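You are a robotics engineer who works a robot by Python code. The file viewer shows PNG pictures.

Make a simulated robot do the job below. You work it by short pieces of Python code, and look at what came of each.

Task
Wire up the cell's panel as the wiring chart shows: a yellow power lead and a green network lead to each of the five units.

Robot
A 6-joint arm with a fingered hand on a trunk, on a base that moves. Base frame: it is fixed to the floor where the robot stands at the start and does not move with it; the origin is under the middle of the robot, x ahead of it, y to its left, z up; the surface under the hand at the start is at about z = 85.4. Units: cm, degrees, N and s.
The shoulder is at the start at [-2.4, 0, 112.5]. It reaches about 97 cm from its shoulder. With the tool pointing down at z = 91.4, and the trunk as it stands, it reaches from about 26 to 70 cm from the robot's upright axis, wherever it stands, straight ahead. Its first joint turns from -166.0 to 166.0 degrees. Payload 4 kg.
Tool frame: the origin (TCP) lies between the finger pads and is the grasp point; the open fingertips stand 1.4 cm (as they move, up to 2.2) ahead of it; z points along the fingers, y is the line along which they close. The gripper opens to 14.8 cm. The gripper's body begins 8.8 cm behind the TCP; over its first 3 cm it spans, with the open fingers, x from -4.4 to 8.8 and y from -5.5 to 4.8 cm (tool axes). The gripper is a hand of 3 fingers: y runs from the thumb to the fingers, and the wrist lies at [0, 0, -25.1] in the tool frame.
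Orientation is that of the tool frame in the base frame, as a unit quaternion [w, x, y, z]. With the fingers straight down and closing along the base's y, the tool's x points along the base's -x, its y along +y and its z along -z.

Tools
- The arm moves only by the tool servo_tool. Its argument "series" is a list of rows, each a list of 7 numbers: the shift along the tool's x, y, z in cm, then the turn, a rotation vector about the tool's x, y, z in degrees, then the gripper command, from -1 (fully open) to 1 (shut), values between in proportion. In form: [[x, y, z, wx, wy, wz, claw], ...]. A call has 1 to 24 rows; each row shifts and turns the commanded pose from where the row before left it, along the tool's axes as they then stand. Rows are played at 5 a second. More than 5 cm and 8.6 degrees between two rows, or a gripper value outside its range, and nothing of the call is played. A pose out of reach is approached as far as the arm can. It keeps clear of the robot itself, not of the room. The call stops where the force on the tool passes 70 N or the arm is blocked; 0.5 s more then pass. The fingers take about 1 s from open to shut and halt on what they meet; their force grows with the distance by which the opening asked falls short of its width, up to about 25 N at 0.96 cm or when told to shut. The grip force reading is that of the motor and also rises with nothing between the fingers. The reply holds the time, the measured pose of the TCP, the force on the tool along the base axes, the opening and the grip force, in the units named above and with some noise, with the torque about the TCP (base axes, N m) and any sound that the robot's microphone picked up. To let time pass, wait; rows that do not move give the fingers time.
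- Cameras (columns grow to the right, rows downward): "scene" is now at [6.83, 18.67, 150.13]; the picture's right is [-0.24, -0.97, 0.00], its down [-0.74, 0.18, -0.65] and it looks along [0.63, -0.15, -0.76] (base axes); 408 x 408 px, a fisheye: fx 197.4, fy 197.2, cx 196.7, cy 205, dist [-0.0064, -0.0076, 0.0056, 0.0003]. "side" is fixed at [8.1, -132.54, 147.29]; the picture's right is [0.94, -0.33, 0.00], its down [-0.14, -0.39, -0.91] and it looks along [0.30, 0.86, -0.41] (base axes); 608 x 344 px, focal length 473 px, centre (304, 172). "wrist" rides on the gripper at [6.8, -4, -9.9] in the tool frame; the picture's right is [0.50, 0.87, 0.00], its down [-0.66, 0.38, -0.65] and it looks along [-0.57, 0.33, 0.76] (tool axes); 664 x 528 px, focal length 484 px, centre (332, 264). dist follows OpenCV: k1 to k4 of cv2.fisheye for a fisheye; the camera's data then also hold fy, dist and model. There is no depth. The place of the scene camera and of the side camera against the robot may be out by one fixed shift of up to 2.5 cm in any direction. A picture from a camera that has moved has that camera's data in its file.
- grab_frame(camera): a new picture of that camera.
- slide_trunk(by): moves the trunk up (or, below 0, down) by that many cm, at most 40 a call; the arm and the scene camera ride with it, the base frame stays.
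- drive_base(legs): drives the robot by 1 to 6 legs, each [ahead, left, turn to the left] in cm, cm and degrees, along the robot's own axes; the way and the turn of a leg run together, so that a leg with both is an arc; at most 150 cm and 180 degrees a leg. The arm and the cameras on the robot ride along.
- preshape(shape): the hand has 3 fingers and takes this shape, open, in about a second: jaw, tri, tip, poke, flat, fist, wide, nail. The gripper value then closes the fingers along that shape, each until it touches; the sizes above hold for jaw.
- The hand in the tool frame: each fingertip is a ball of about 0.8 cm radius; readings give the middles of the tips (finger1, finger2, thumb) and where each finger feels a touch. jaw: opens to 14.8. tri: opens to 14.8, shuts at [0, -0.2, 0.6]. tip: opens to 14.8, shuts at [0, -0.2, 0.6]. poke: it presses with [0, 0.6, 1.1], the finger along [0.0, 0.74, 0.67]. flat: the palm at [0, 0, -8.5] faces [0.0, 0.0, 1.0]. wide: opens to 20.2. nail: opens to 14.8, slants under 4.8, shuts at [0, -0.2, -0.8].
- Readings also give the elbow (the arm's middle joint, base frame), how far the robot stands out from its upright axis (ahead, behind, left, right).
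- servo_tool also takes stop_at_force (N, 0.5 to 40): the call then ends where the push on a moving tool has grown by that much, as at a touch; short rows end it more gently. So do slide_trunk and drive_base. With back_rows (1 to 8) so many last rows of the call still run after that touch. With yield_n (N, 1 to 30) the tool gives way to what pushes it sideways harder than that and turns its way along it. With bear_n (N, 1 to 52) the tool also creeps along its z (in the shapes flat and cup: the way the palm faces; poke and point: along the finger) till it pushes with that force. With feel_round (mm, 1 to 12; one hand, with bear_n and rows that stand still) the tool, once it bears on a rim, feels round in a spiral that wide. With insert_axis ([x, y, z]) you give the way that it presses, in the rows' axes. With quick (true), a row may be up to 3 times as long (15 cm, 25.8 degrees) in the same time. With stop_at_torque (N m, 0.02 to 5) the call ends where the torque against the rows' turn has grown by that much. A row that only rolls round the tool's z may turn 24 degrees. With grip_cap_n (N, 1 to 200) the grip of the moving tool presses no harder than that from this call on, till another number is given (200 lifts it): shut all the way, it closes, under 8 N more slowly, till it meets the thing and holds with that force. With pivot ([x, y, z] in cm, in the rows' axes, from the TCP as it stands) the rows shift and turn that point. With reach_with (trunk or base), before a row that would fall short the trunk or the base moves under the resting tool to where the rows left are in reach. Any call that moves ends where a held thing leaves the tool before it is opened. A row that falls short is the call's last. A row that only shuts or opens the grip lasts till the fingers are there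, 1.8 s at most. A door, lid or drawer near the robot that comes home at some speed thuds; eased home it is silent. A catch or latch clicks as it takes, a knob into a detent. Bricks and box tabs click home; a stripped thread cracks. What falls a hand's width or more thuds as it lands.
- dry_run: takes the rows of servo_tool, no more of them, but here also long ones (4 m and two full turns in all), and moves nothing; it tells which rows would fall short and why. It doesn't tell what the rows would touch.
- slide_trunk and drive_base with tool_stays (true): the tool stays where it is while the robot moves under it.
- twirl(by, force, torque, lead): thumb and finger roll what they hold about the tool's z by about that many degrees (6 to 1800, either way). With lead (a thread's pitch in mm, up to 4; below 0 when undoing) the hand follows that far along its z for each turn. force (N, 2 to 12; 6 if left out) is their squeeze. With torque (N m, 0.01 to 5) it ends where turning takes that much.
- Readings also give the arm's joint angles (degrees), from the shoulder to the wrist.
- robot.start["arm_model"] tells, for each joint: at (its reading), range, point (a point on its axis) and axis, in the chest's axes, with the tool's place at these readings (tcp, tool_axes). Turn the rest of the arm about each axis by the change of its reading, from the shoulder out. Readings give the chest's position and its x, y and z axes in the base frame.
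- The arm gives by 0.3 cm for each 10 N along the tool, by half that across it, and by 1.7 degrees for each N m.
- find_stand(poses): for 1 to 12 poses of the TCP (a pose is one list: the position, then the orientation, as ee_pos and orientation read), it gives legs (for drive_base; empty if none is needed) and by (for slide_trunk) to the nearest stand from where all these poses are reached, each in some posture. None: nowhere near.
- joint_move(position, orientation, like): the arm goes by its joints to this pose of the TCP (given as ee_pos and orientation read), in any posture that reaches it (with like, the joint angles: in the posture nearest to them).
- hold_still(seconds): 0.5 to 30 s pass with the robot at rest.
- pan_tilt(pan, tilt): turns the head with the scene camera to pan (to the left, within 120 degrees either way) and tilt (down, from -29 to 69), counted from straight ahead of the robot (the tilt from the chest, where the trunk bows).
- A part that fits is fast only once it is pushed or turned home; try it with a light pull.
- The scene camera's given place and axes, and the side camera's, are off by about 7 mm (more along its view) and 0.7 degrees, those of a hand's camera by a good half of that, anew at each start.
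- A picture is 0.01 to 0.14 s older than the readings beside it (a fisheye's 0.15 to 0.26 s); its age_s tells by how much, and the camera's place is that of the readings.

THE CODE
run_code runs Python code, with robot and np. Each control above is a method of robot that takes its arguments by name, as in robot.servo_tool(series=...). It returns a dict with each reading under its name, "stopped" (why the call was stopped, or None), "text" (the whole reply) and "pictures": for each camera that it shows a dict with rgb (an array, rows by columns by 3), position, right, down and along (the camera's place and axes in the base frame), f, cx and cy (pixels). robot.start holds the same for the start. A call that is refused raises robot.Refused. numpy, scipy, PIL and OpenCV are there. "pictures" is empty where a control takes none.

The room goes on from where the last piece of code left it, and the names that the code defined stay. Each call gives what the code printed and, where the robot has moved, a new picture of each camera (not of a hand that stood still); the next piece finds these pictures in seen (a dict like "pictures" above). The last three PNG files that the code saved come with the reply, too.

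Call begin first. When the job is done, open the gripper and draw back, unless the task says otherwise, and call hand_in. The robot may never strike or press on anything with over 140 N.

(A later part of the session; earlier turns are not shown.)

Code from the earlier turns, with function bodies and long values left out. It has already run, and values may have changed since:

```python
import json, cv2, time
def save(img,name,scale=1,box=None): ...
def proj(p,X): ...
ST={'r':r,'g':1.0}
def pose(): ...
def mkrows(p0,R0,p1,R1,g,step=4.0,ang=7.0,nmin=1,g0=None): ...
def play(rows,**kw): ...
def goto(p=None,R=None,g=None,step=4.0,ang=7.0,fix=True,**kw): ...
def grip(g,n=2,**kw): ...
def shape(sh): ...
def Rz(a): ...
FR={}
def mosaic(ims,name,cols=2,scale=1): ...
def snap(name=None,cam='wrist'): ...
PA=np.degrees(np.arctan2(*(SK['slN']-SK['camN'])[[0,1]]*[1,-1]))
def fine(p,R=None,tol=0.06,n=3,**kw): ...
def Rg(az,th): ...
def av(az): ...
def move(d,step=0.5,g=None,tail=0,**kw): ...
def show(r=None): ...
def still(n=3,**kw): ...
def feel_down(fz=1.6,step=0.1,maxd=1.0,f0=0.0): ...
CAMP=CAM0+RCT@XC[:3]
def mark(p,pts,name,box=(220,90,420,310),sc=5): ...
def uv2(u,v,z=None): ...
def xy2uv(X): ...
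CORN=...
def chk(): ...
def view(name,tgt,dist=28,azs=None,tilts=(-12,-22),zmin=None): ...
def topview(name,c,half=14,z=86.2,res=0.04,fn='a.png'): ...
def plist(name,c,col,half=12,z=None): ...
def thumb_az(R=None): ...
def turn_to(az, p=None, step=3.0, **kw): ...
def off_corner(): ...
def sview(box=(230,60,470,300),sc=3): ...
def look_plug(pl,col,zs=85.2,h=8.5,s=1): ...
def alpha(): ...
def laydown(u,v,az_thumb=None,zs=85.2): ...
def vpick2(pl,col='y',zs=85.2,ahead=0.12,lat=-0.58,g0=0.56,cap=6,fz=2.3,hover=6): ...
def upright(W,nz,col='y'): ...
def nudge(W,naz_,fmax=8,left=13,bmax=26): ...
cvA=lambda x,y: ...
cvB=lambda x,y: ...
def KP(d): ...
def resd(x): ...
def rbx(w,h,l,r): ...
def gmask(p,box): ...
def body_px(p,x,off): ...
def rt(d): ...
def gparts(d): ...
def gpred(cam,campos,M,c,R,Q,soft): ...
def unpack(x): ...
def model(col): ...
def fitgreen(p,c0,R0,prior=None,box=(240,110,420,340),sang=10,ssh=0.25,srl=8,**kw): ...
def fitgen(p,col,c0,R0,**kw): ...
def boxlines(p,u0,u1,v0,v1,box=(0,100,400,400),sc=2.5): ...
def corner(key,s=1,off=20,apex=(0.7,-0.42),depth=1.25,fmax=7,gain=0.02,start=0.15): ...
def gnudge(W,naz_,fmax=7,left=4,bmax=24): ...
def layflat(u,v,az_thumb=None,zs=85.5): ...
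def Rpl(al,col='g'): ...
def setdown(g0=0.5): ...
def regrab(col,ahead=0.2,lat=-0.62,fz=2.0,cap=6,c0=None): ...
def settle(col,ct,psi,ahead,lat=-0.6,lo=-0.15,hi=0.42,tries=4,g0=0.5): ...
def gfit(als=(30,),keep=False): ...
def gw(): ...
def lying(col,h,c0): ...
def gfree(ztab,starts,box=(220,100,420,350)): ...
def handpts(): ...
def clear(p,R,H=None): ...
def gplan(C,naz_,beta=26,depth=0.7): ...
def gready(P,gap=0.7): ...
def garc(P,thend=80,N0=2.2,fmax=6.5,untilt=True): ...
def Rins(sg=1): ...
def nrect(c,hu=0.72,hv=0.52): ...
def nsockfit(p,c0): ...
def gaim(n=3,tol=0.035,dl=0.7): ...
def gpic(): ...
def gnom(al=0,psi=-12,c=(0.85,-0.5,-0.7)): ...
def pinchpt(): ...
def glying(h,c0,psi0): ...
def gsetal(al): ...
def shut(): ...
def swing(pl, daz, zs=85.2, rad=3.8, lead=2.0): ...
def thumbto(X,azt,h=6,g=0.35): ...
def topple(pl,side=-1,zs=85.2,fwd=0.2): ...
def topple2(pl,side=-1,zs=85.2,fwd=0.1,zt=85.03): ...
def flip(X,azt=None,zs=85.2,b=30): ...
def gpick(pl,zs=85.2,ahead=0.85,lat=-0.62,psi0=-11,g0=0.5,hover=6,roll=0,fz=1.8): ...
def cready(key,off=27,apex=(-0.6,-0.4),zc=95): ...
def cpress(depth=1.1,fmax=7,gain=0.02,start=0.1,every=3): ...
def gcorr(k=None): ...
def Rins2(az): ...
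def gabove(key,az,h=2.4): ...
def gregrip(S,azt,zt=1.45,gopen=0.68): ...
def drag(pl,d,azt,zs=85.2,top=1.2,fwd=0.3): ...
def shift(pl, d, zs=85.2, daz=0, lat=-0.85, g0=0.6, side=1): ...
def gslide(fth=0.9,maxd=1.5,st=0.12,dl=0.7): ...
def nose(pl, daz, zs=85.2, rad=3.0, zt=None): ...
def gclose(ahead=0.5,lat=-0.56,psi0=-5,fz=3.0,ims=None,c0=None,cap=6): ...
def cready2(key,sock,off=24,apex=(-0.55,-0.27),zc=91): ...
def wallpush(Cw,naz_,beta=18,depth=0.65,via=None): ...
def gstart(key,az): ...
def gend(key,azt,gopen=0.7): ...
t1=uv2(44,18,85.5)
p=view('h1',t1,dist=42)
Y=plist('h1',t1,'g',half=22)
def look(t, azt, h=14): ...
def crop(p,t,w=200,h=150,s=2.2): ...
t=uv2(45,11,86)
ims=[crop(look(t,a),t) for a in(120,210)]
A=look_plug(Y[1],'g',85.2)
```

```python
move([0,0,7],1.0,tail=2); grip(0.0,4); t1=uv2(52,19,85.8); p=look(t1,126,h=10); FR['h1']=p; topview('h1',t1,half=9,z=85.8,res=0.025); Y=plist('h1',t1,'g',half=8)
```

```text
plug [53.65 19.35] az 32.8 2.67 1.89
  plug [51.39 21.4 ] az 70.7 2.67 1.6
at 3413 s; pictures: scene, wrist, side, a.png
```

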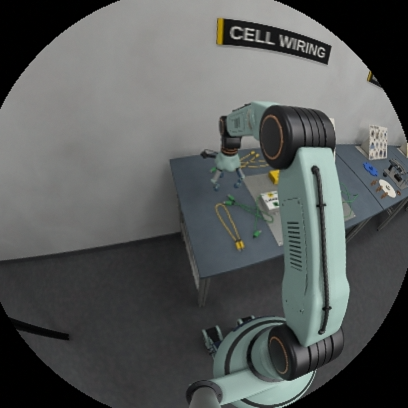

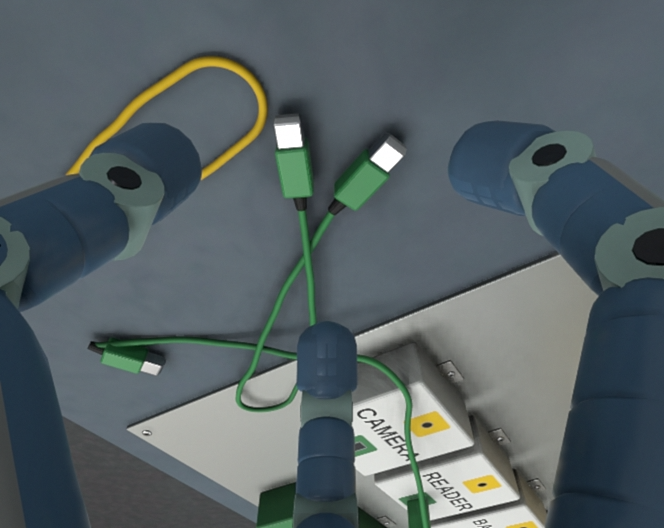

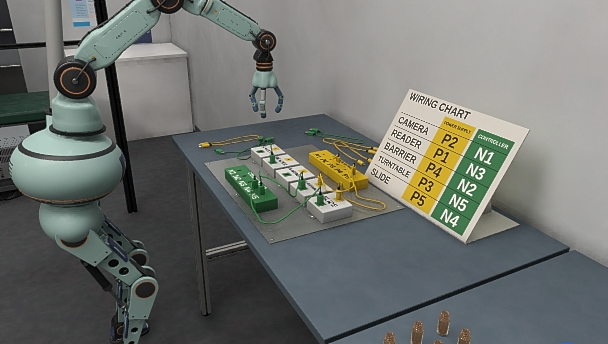

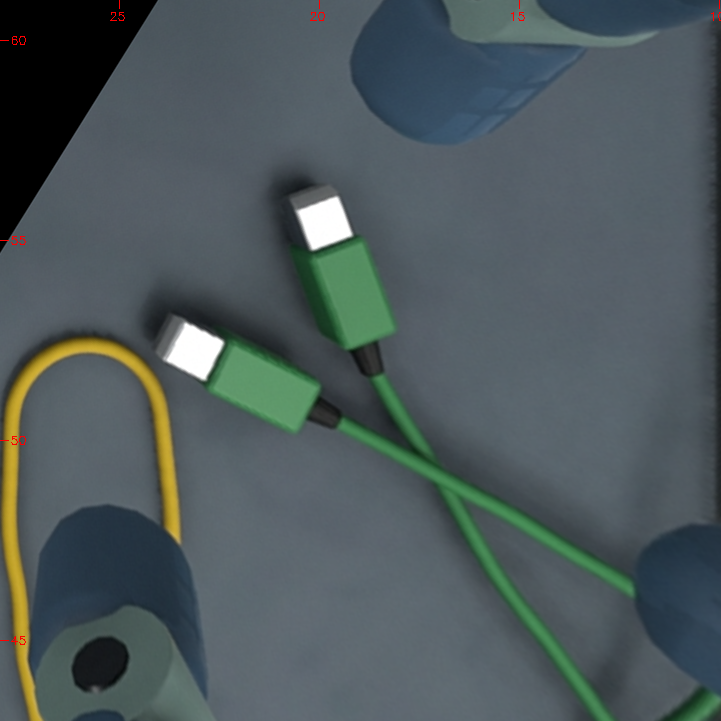

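```python
import time
p=snap(); save(p['rgb'],'a.png'); s=robot.grab_frame(camera='scene')['pictures']['scene']; 
from PIL import Image
Image.fromarray(s['rgb']).resize((1224,1224),Image.BICUBIC).save('b.png'); show()
```

```text
3413.4 ee [50.95, 30.54, 95.93] F [-0.01, -0.13, 0.17] w 7.38 gf 0.0 tips [[3.95, 2.24, 0.6], [-3.9, 2.31, 0.56], [-0.03, -4.48, 0.56]] touch None
at 3413 s; pictures: a.png, b.png
```

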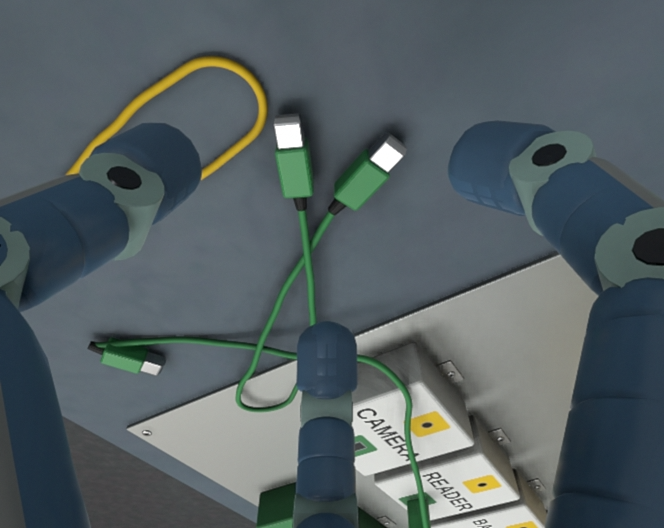

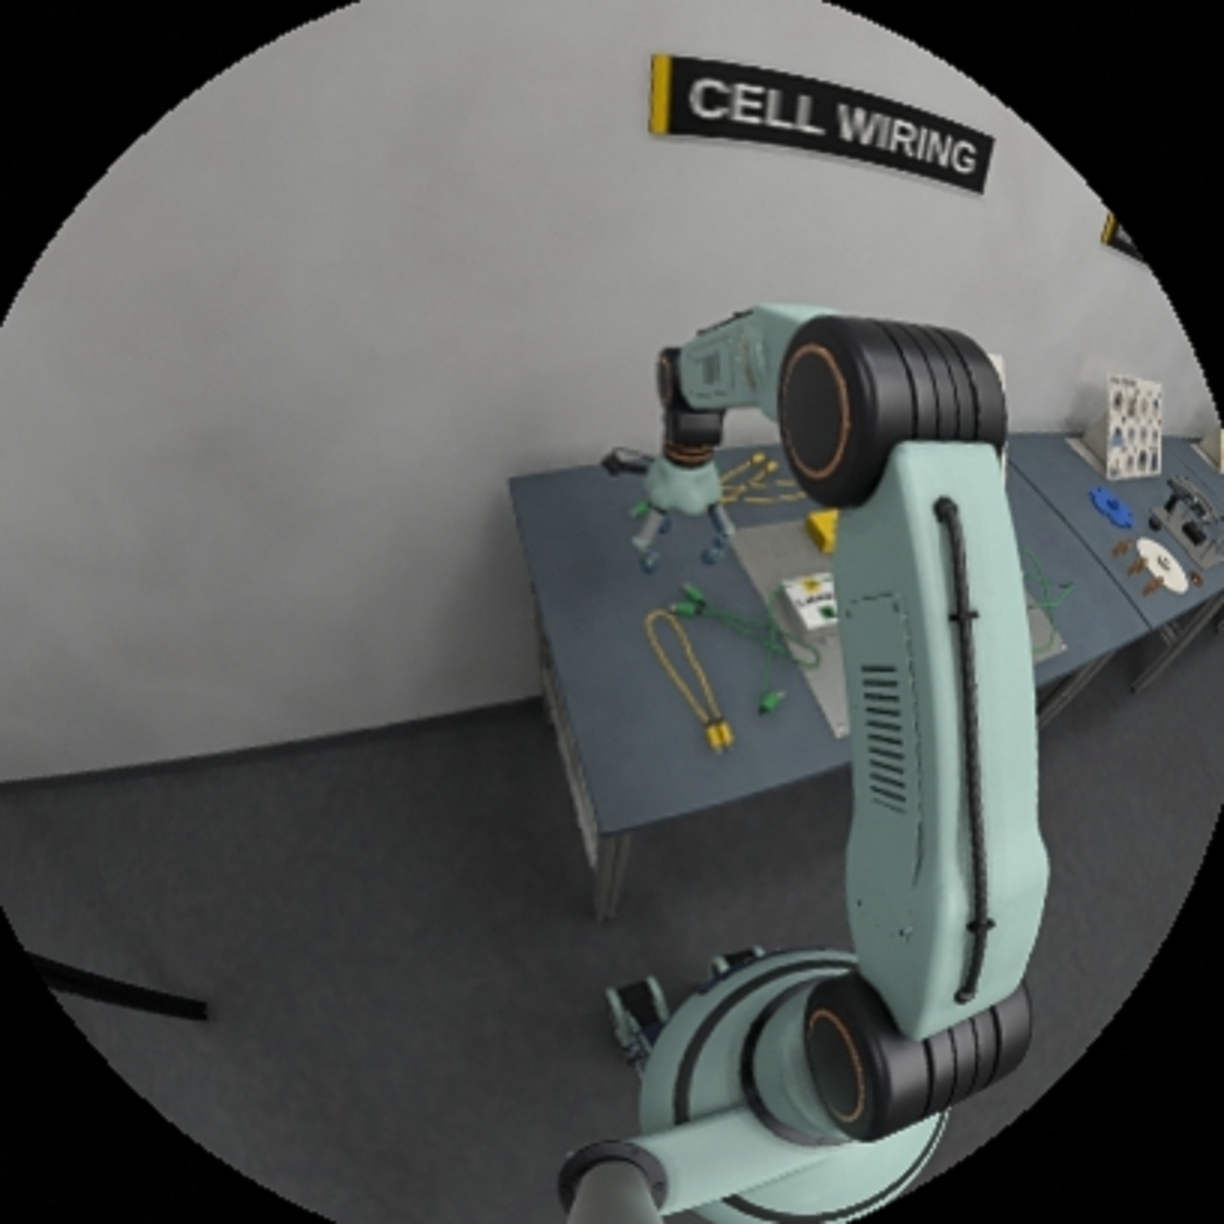

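```python
def cage(pl,side=1,zs=85.2,lat=-0.85,g0=0.6,ahead=0.0,hover=7):
    azt=pl['az']+90*side; R=Rg(azt,0); p=np.array(pl['c'])-R@[ahead*side,lat,0]; p[2]=zs+1.4
    turn_to(azt,p+[0,0,hover])
    if ST['r']['shape']!='tip': shape('tip')
    grip(g0,4,grip_cap_n=5); goto(p+[0,0,2.2],R,step=1.5,stop_at_force=3); fine(p+[0,0,2.0],R); show(); B=(160,60,460,360); ims=[mark(snap(),[(pl['c'],(255,0,0))],None,B,1.6)]
    move([0,0,-1.7],0.25,stop_at_force=3); ok,f=feel_down(1.0,0.12,0.9); print('touch',ok,pose()[0][2]-p[2],ST['r'].get('touch')); ims.append(mark(snap(),[],None,B,1.6))
    return ims
ims=cage(Y[1],side=-1,lat=-0.7,g0=0.56); mosaic(ims,'a.png',2)
```

```text
3427.7 ee [47.46, 28.31, 88.57] F [0.1, 0.0, 1.3] w 3.19 gf 0.1 tips [[2.16, 1.19, 0.63], [-2.11, 1.28, 0.6], [-0.05, -2.38, 0.63]] touch None
touch True 0.14999999999999147 None
at 3432 s; pictures: scene, wrist, side, a.png
```

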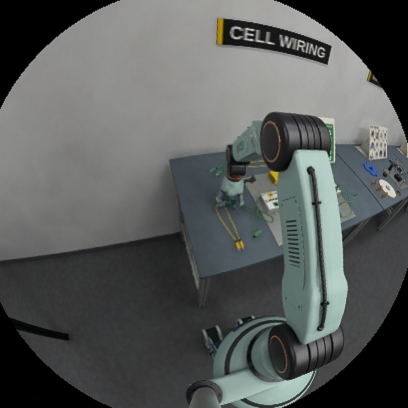

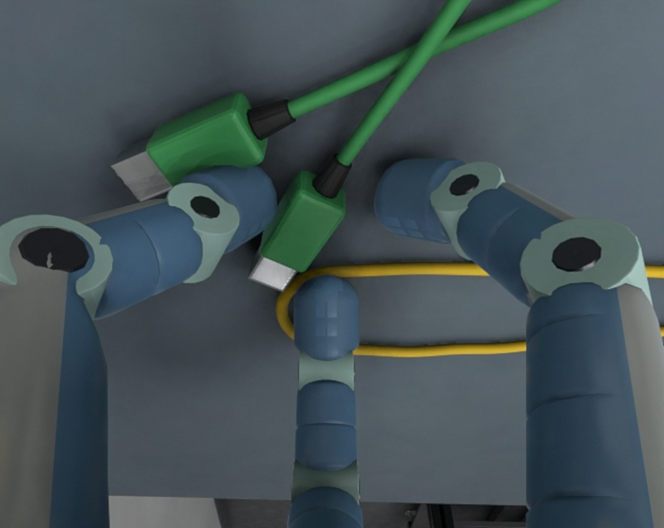

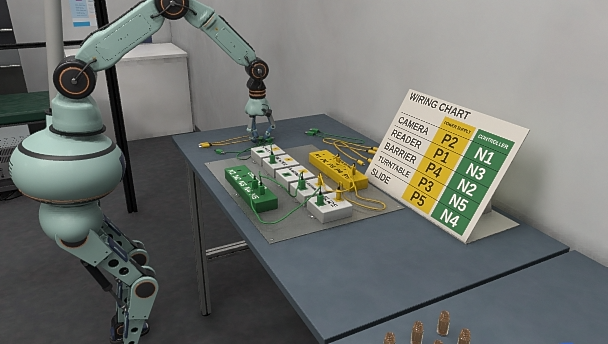

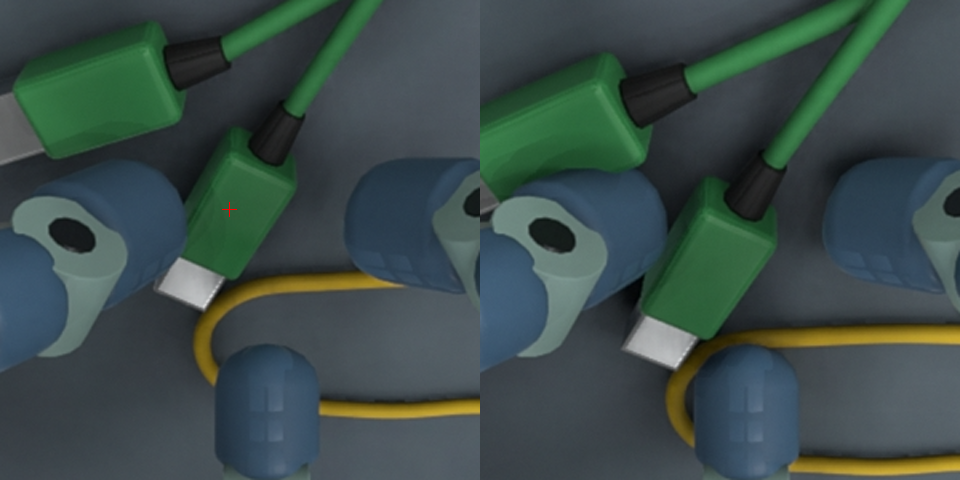

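```python
B=(160,60,460,360); ims=[]
R=pose()[1]; move(-av(Y[1]['az'])*0.3+R@[0,0.15,0]+[0,0,0.1],0.2,tail=1); grip(0.66,3); ok,f=feel_down(1.2,0.1,0.8); show(); ims.append(mark(snap(),[],None,B,1.6))
move([0,0,0.1],0.1); grip(0.95,6,grip_cap_n=5); show(); ims.append(mark(snap(),[],None,B,1.6))
move([0,0,1.5],0.4,tail=2); show(); ims.append(mark(snap(),[],None,B,1.6)); mosaic(ims,'a.png',3)
```

```text
3436.9 ee [47.22, 27.97, 86.68] F [-0.37, -0.05, 1.53] w 2.07 gf 0.3 tips [[1.54, 0.94, 0.43], [-1.67, 0.98, 0.58], [0.06, -1.79, 0.64]] touch [[1.53, 0.28, 0.89], None, [-0.08, -1.05, 0.56]]
3439.1 ee [47.22, 27.97, 86.69] F [-0.06, -0.2, 0.56] w 1.9 gf 5.1 tips [[1.2, 0.76, 0.34], [-1.3, 0.97, 0.54], [-0.04, -1.76, 0.62]] touch [[0.92, 0.37, 0.63], [-1.2, 0.17, 0.5], [-0.04, -1.08, 0.53]]
3440.4 ee [47.18, 27.99, 88.0] F [0.16, 0.31, -0.18] w 1.87 gf 5.0 tips [[1.2, 0.76, 0.34], [-1.3, 0.97, 0.54], [-0.04, -1.76, 0.62]] touch [[0.77, 0.38, 0.6], [-1.1, 0.25, 0.49], [-0.11, -1.11, 0.64]]
at 3440 s; pictures: scene, wrist, side, a.png
```

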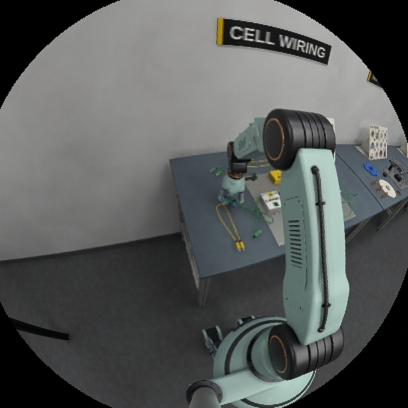

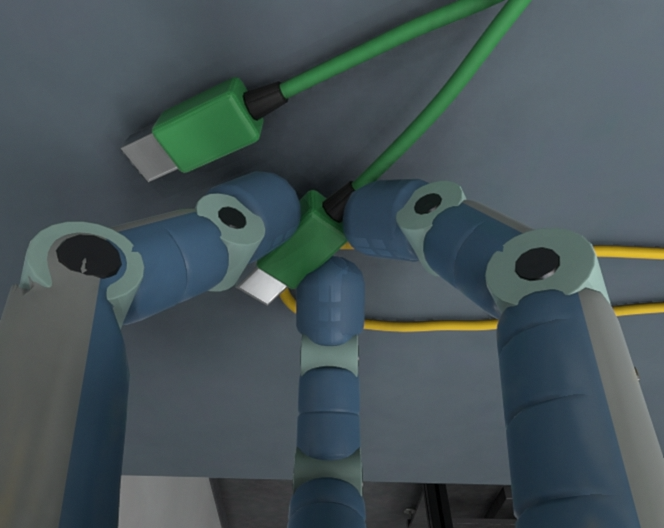

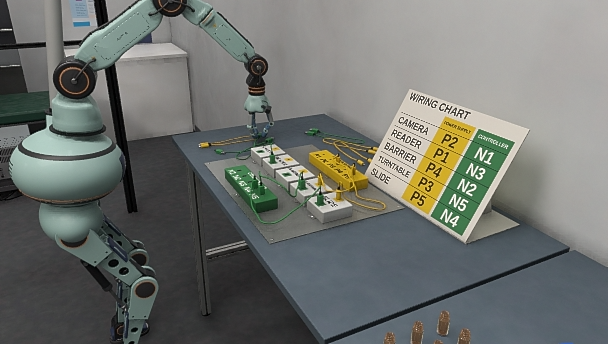

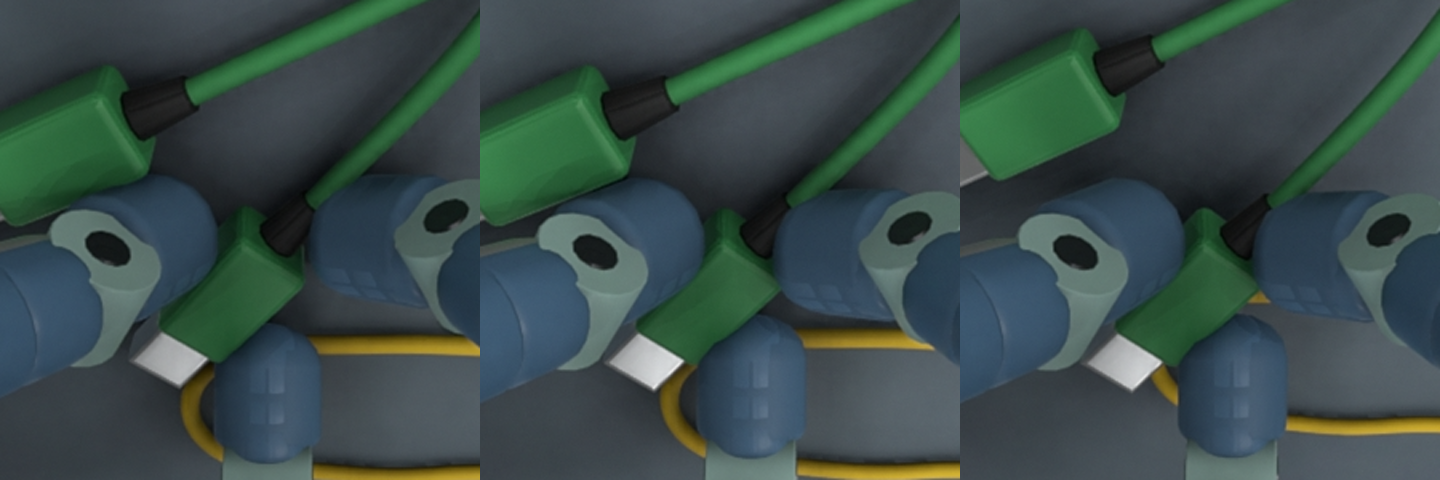

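```python
def arcmove(Cc,ang,z=None,dr=0,n=None,**kw):
    p0,R0=pose(); rows=[]; n=n or int(abs(ang)/5)+1; pp,Rp=p0,R0; z=p0[2] if z is None else z
    for i in range(1,n+1):
        d=p0-Cc; d[2]=0; L=np.linalg.norm(d); p=Cc+Rz(ang*i/n)@d*(1+dr*i/n/L); p[2]=p0[2]+(z-p0[2])*i/n; R=Rz(ang*i/n)@R0
        rows+=mkrows(pp,Rp,p,R,ST['g'],step=1.2); pp,Rp=p,R
    return play(rows+[[0,0,0,0,0,0,ST['g']]]*2,**kw)
move([0,0,1.3],0.5); chk(); arcmove(uv2(45,10.5,85),-46,dr=0.5); show(); print(xy2uv(pose()[0])); ims=[snap()['rgb']]
chk(); move([0,0,-2.3],0.4,stop_at_force=2.5); ok,f=feel_down(1.0,0.12,0.9); show(); grip(0.55,4); ims.append(snap()['rgb']); move([0,0,8],1.0,tail=2)
p=look(uv2(48,15,85.8),200,h=13); ims.append(p['rgb']); mosaic(ims,'a.png',3); 
L=plist('x',uv2(53,16),'g',half=8)
```

```text
3444.0 ee [54.93, 21.8, 89.27] F [-0.32, -0.25, -0.25] w 1.75 gf 5.3 tips [[1.22, 0.78, 0.46], [-1.14, 0.74, 0.55], [-0.04, -1.76, 0.62]] touch [[0.83, 0.35, 0.69], [-1.02, 0.18, 0.47], [-0.1, -1.05, 0.6]]
[57.34 14.3 ]
3449.9 ee [54.81, 21.76, 86.65] F [0.02, -0.13, 2.37] w 1.71 gf 5.1 tips [[1.14, 0.66, 0.49], [-1.14, 0.74, 0.55], [-0.04, -1.76, 0.62]] touch [[0.78, 0.39, 0.75], [-0.99, 0.22, 0.48], [-0.09, -1.14, 0.59]]
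at 3457 s; pictures: scene, wrist, side, a.png
```

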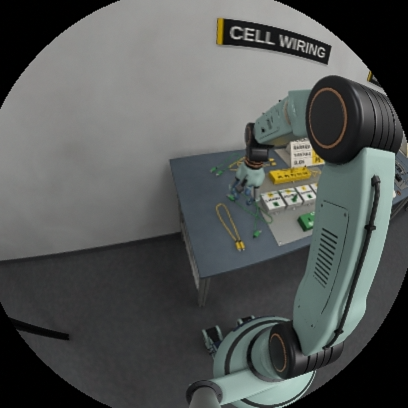

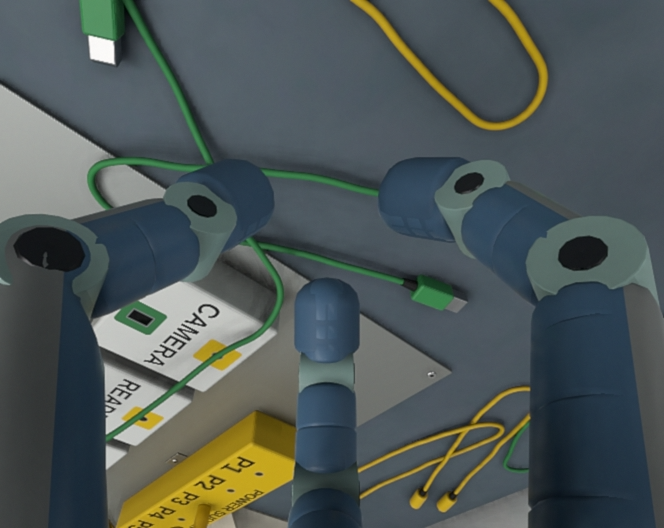

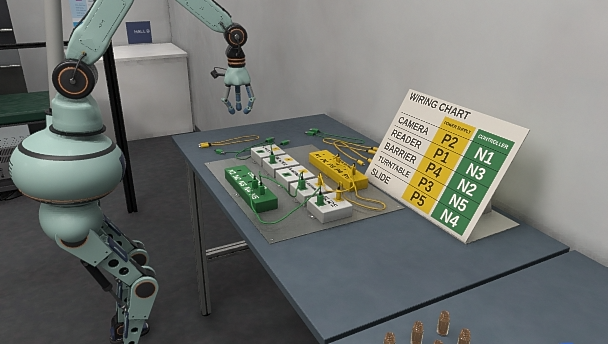

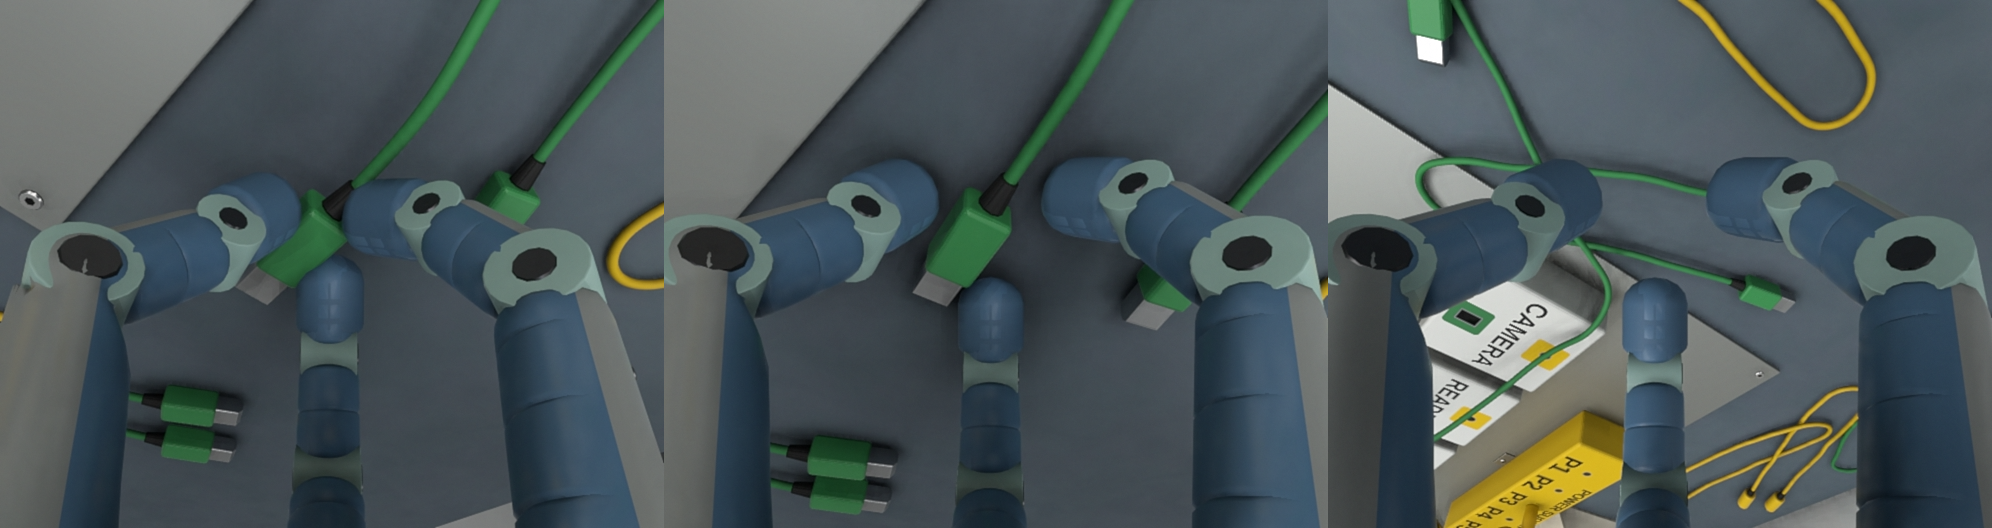

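```python
q=look_plug(Y[0],'g',85.2); save(FR['lk']['rgb'],'a.png'); gpick(q,ahead=0.48,lat=-0.56,psi0=-5,g0=0.54,fz=3.0)
```

```text
plug [53.68 19.09] az 34.3 2.7 1.73 moved [ 0.06 -0.25]
touch at 84.82 [[1.85, 0.91, -0.11], [-1.88, 0.99, -0.07], [0.0, -2.53, -0.13]]
lying c [ 0.69 -0.53 -0.36] psi -3.7 k 1.034 rms 0.13 roll 0
lying c [ 0.45 -0.57 -0.36] psi -3.9 k 1.034 rms 0.12 roll 0
3482.1 ee [50.64, 25.4, 84.92] F [-0.21, -0.26, 3.15] w 1.68 gf 5.8 tips [[1.25, 0.69, -0.93], [-0.89, 0.59, -1.04], [-0.01, -1.79, -0.92]] touch [[0.97, 0.25, -0.55], [-0.73, 0.18, -0.9], [0.13, -1.36, -0.77]]
3483.6 ee [50.5, 25.47, 85.66] F [-0.25, -0.27, 0.11] w 1.54 gf 5.4 tips [[1.12, 0.81, -0.99], [-0.79, 0.65, -1.01], [0.07, -1.82, -0.9]] touch [[0.96, 0.1, -0.75], [-0.63, 0.03, -0.94], [0.1, -1.14, -0.89]]
alpha 3 psi -9 yaw -9.1 rms 0.14 T [ 3.61 -1.06 -0.78] c [ 1.21 -0.68 -0.89] w [0.16 0.99 0.01]
at 3484 s; pictures: scene, wrist, side, a.png, pick.png
```

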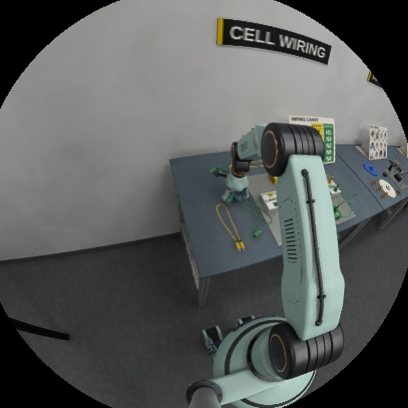

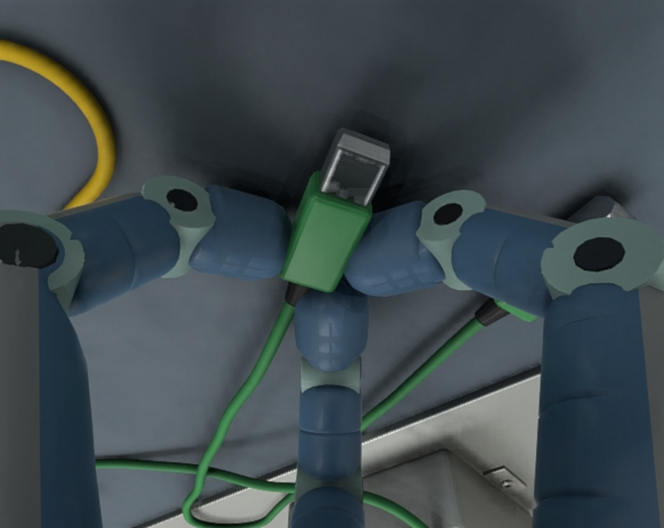

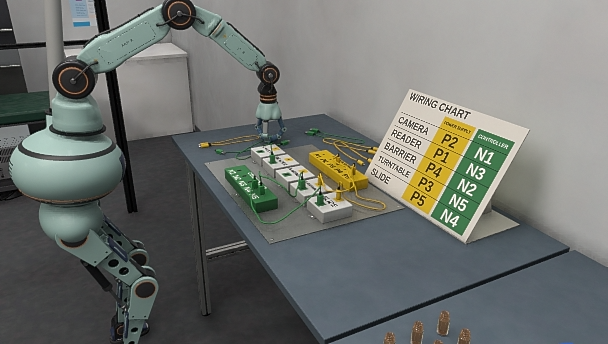

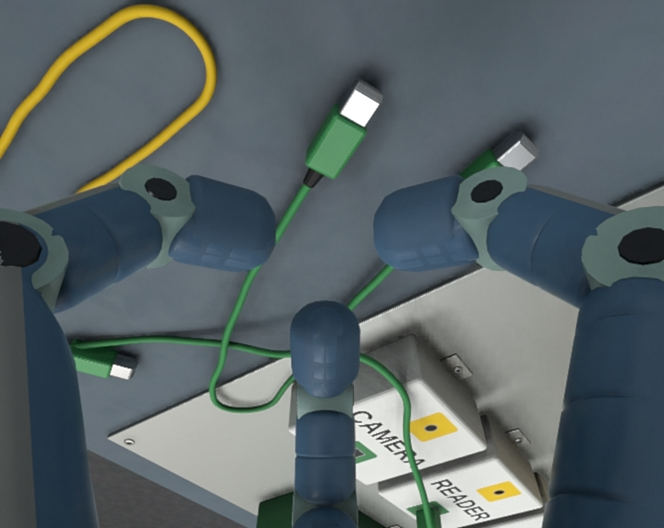

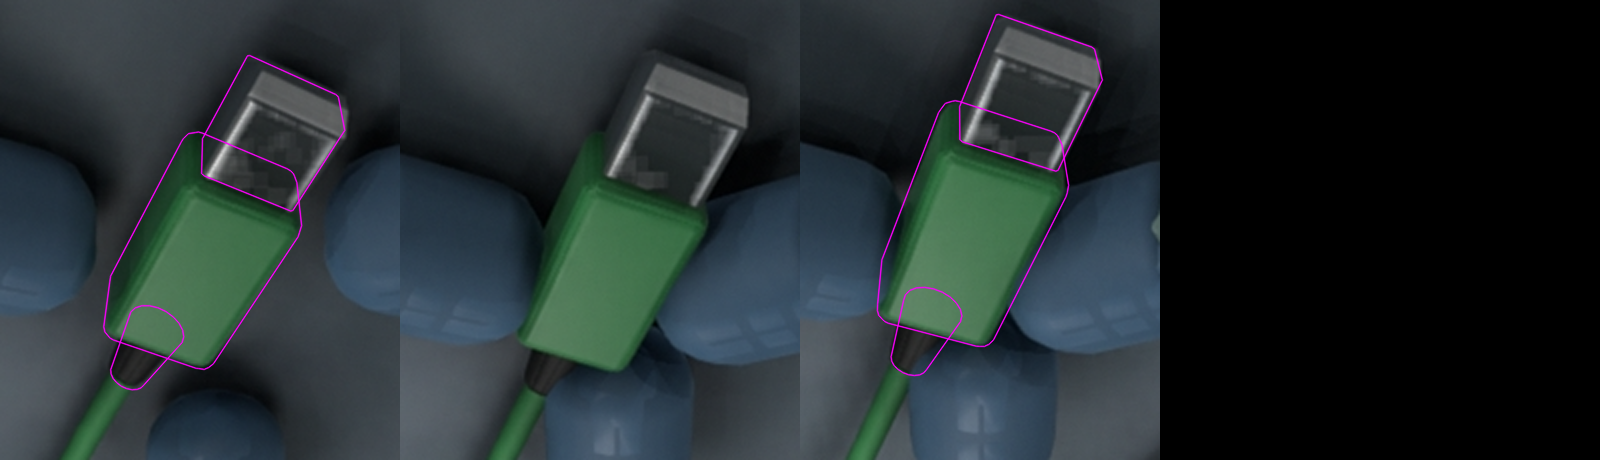

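```python
im=cready2('LR','camP'); mosaic([im,sview((200,90,340,200),4)],'a.png',2); show()
```

```text
3490.3 ee [49.83, 14.0, 89.63] F [0.5, -0.1, 0.0] w 1.47 gf 5.0 tips [[0.98, 0.78, -0.98], [-0.79, 0.65, -1.01], [0.07, -1.82, -0.9]] touch [[0.9, 0.22, -0.7], [-0.61, 0.06, -0.87], [0.07, -1.13, -0.83]]
at 3490 s; pictures: scene, wrist, side, a.png
```

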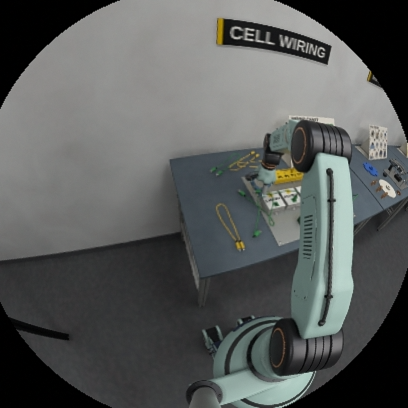

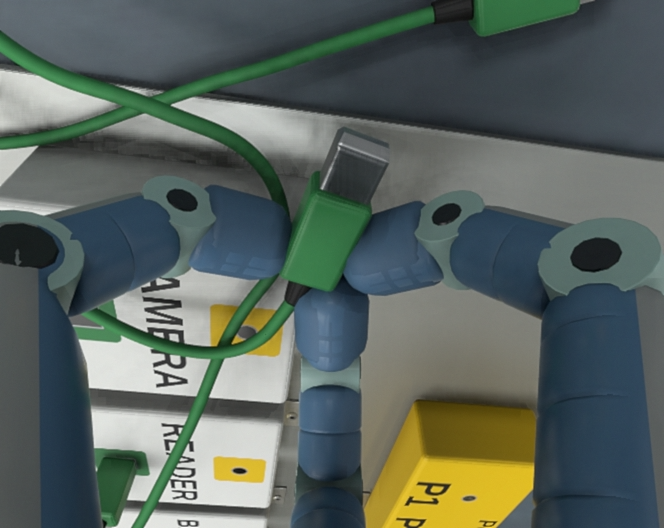

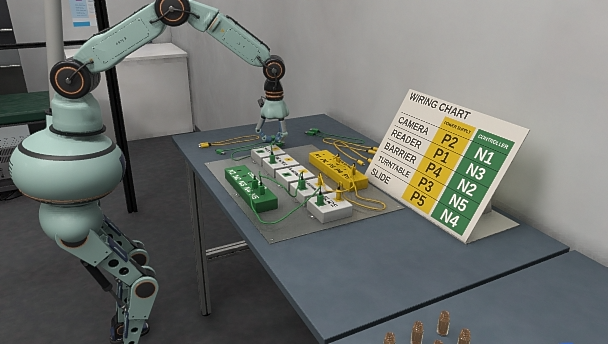

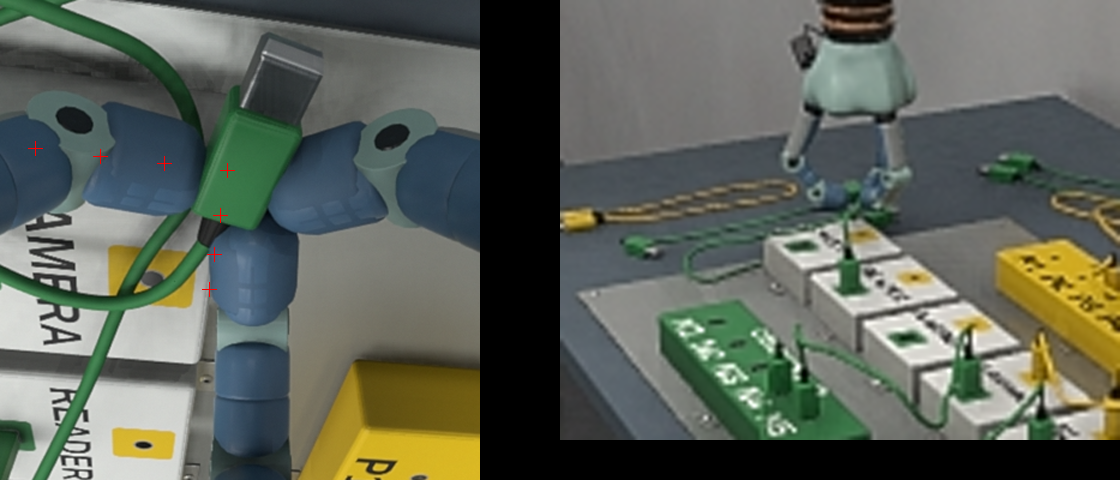

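```python
CORN['CLR']=(uv2(35.4,-5.42,88.76),PA-135)
C,caz=CORN['CLR']; R=Rg(caz-90+24,0); print(clear(C-R@[-0.55,-0.27,0]+[0,0,-0.95],R))
move([0,0,3.0],1.0); goto(uv2(41,1,92.6),step=1.5); chk(); i0=snap()['rgb']
im=cready2('CLR','N1',zc=92); mosaic([i0,im,sview((180,90,320,200),4)],'a.png',3); show()
```

```text
(np.float64(-0.034743020344666364), 'ctl10')
socket offset [0.04 0.   0.  ] in tool [ 0.01  0.04 -0.  ]
3499.1 ee [36.2, -0.11, 89.56] F [-0.3, -0.1, 0.4] w 1.46 gf 5.2 tips [[0.98, 0.78, -0.98], [-0.69, 0.52, -1.06], [0.07, -1.82, -0.9]] touch [[0.89, 0.08, -0.69], [-0.68, 0.12, -0.84], [0.03, -1.21, -0.79]]
at 3499 s; pictures: scene, wrist, side, a.png
```

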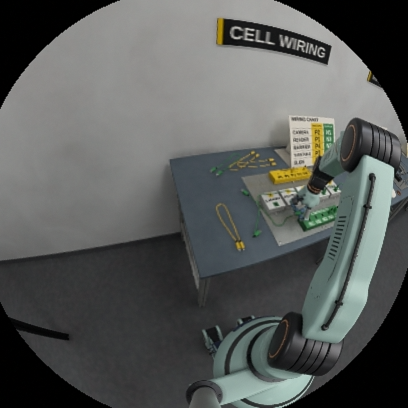

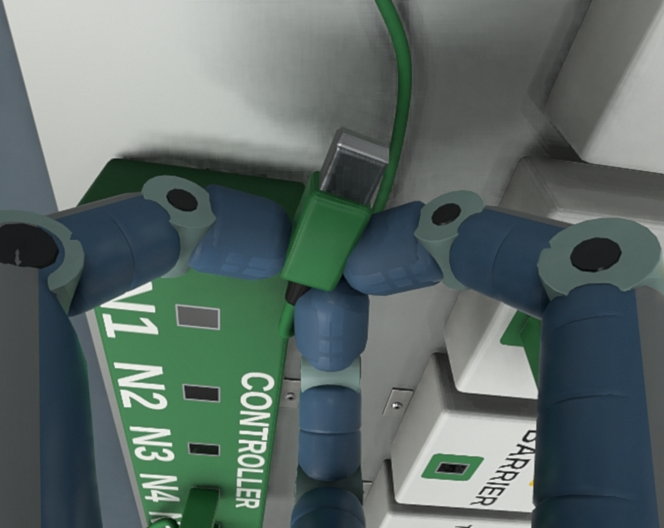

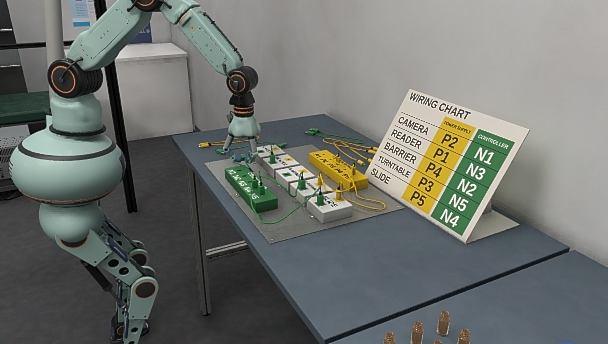

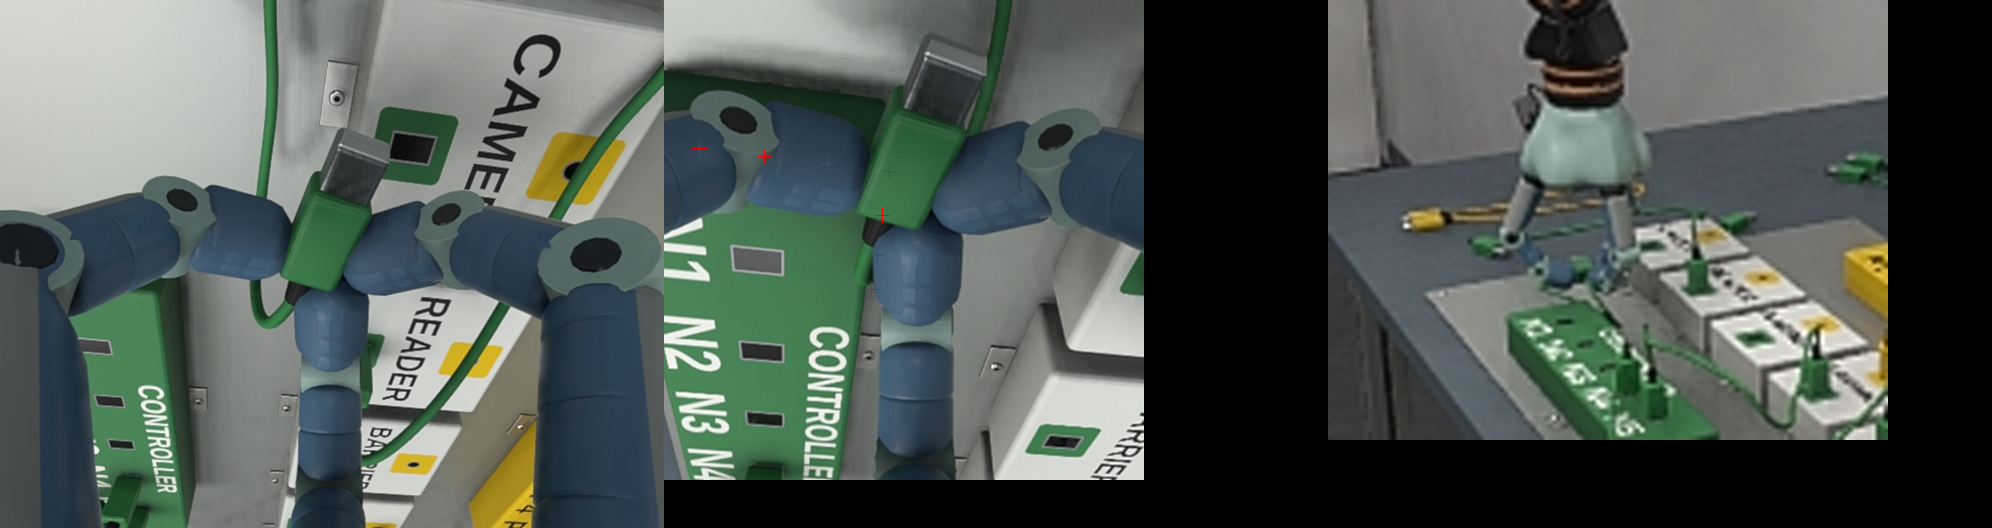

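```python
ims=cpress(0.95,gain=0.01,fmax=8); mosaic(ims,'a.png',5); off_corner(); goto(pose()[0]+uv2(3,4,0)-uv2(0,0,0),step=1); ims.append(gfit((30,))); mosaic(ims,'a.png',5); show()
```

```text
0.05:[ 0.3  0.1 -0.3] -0.04:[-0.1 -0.2  0. ] -0.22:[-0.4  0.2  0.1] -0.31:[-0.   0.   0.2] -0.48:[ 0.1  0.1 -0.5] -0.48:[ 0.2  0.5 -1.6] -0.56:[ 0.5  0.6 -3.2] -0.59:[ 0.3  0.6 -4.5] -0.68:[ 0.2  1.4 -5. ] -1.07:[ 1.4  2.  -0.2]
[-0.49 -0.29 -1.07]
3509.5 ee [36.24, -0.25, 87.69] F [2.32, 0.9, 0.19] w 1.45 gf 5.5 tips [[1.03, 0.82, -0.92], [-0.67, 0.74, -1.03], [0.0, -1.77, -0.81]] touch [[0.91, 0.23, -0.79], [-0.76, 0.05, -0.92], [0.2, -1.19, -0.7]]
alpha 10 psi -11 yaw -9.7 rms 0.24 T [ 3.42 -1.11 -0.2 ] c [ 1.06 -0.65 -0.62] w [0.17 0.98 0.13]
3513.4 ee [39.05, 4.74, 92.36] F [0.9, -0.9, 0.6] w 1.44 gf 5.2 tips [[1.03, 0.86, -1.01], [-0.6, 0.57, -1.18], [0.0, -1.77, -0.81]] touch [[0.89, 0.18, -0.67], [-0.58, 0.15, -1.01], [0.01, -1.18, -0.75]]
at 3513 s; pictures: scene, wrist, side, a.png
```

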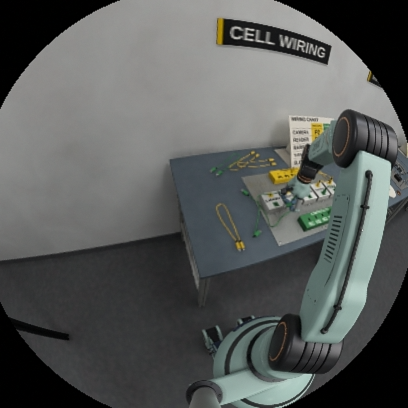

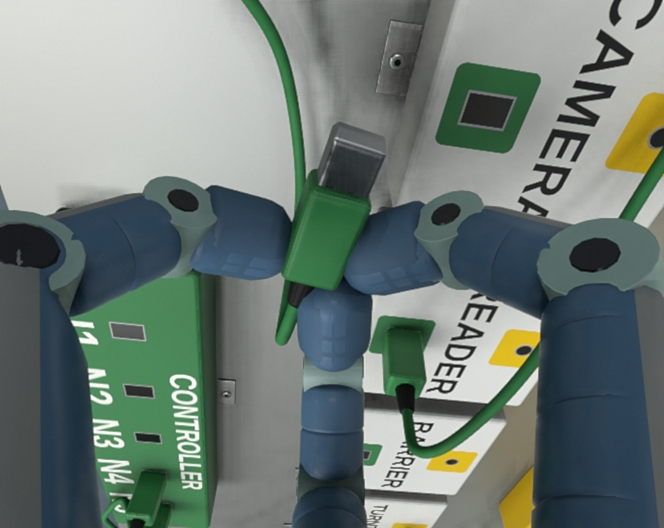

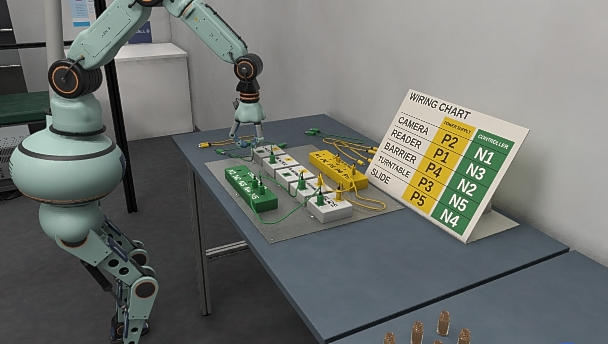

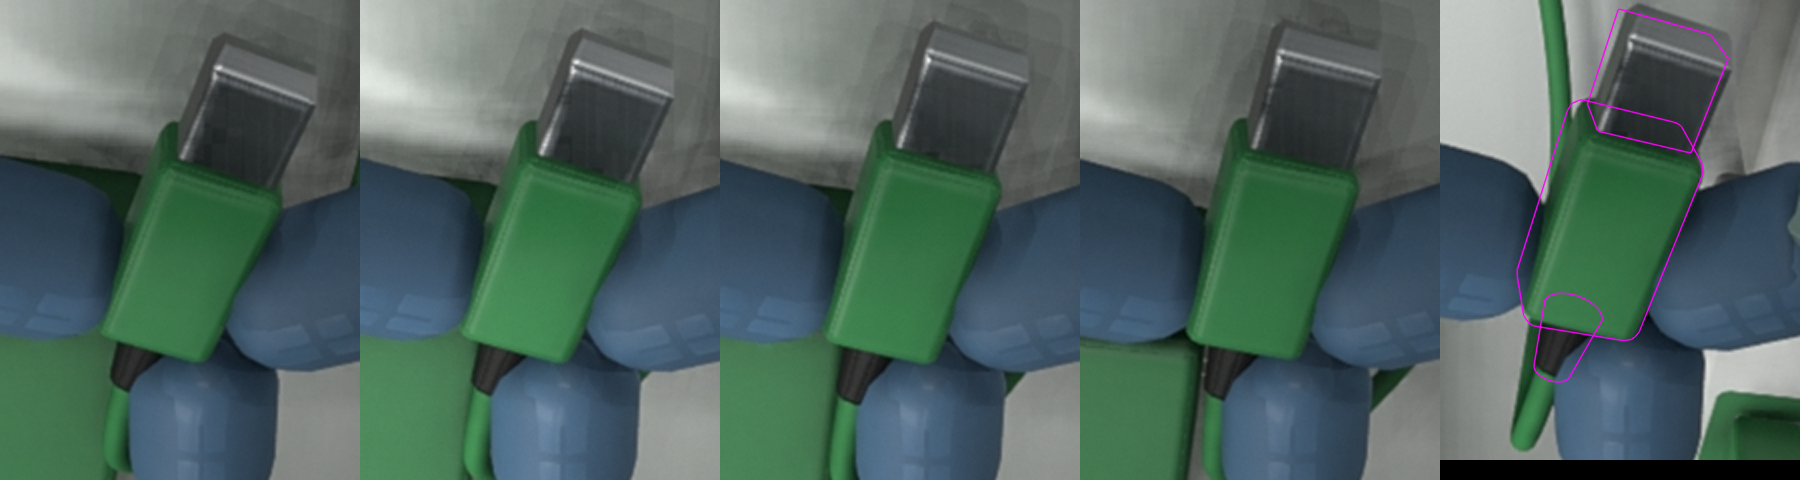

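```python
im=cready2('CLR','N1',apex=(-0.5,0.03),zc=92); ims=cpress(0.95,gain=0.01,fmax=8); mosaic(ims,'a.png',5); off_corner(); goto(pose()[0]+uv2(3,4,0)-uv2(0,0,0),step=1); ims.append(gfit((30,))); mosaic(ims,'a.png',5); show()
```

```text
socket offset [-0.04  0.07  0.  ] in tool [ 0.05 -0.06 -0.  ]
-0.03:[-0.4  0.1  0.2] -0.13:[0.  0.1 0.4] -0.21:[-0.1 -0.   0. ] -0.27:[ 0.  -0.1  0.2] -0.46:[0. 0. 0.] -0.52:[-0.   0.  -1.1] -0.54:[-0.2 -0.  -3.2] -0.57:[-0.   0.1 -4.2] -0.82:[ 0.6  0.2 -4.8] -0.86:[-0.2 -0.3 -5.5] -1.02:[ 0.2 -0.3 -5. ]
[-0.51  0.05 -1.02]
3529.9 ee [35.83, -0.09, 87.74] F [-0.26, 0.25, 5.0] w 1.51 gf 5.2 tips [[1.05, 0.84, -0.99], [-0.57, 0.59, -1.28], [0.0, -1.77, -0.81]] touch [[0.8, 0.09, -0.6], [-0.35, 0.09, -1.08], [0.25, -1.3, -0.8]]
alpha 29 psi -9 yaw -10.0 rms 0.15 T [ 3.09 -0.91  0.74] c [ 0.99 -0.57 -0.45] w [ 0.17  0.98 -0.03]
3533.8 ee [38.72, 4.99, 92.09] F [0.5, -0.3, -0.2] w 1.42 gf 5.5 tips [[1.05, 0.84, -0.99], [-0.57, 0.65, -1.1], [0.0, -1.77, -0.81]] touch [[0.81, 0.09, -0.58], [-0.45, -0.02, -1.17], [0.16, -1.16, -0.73]]
at 3534 s; pictures: scene, wrist, side, a.png
```

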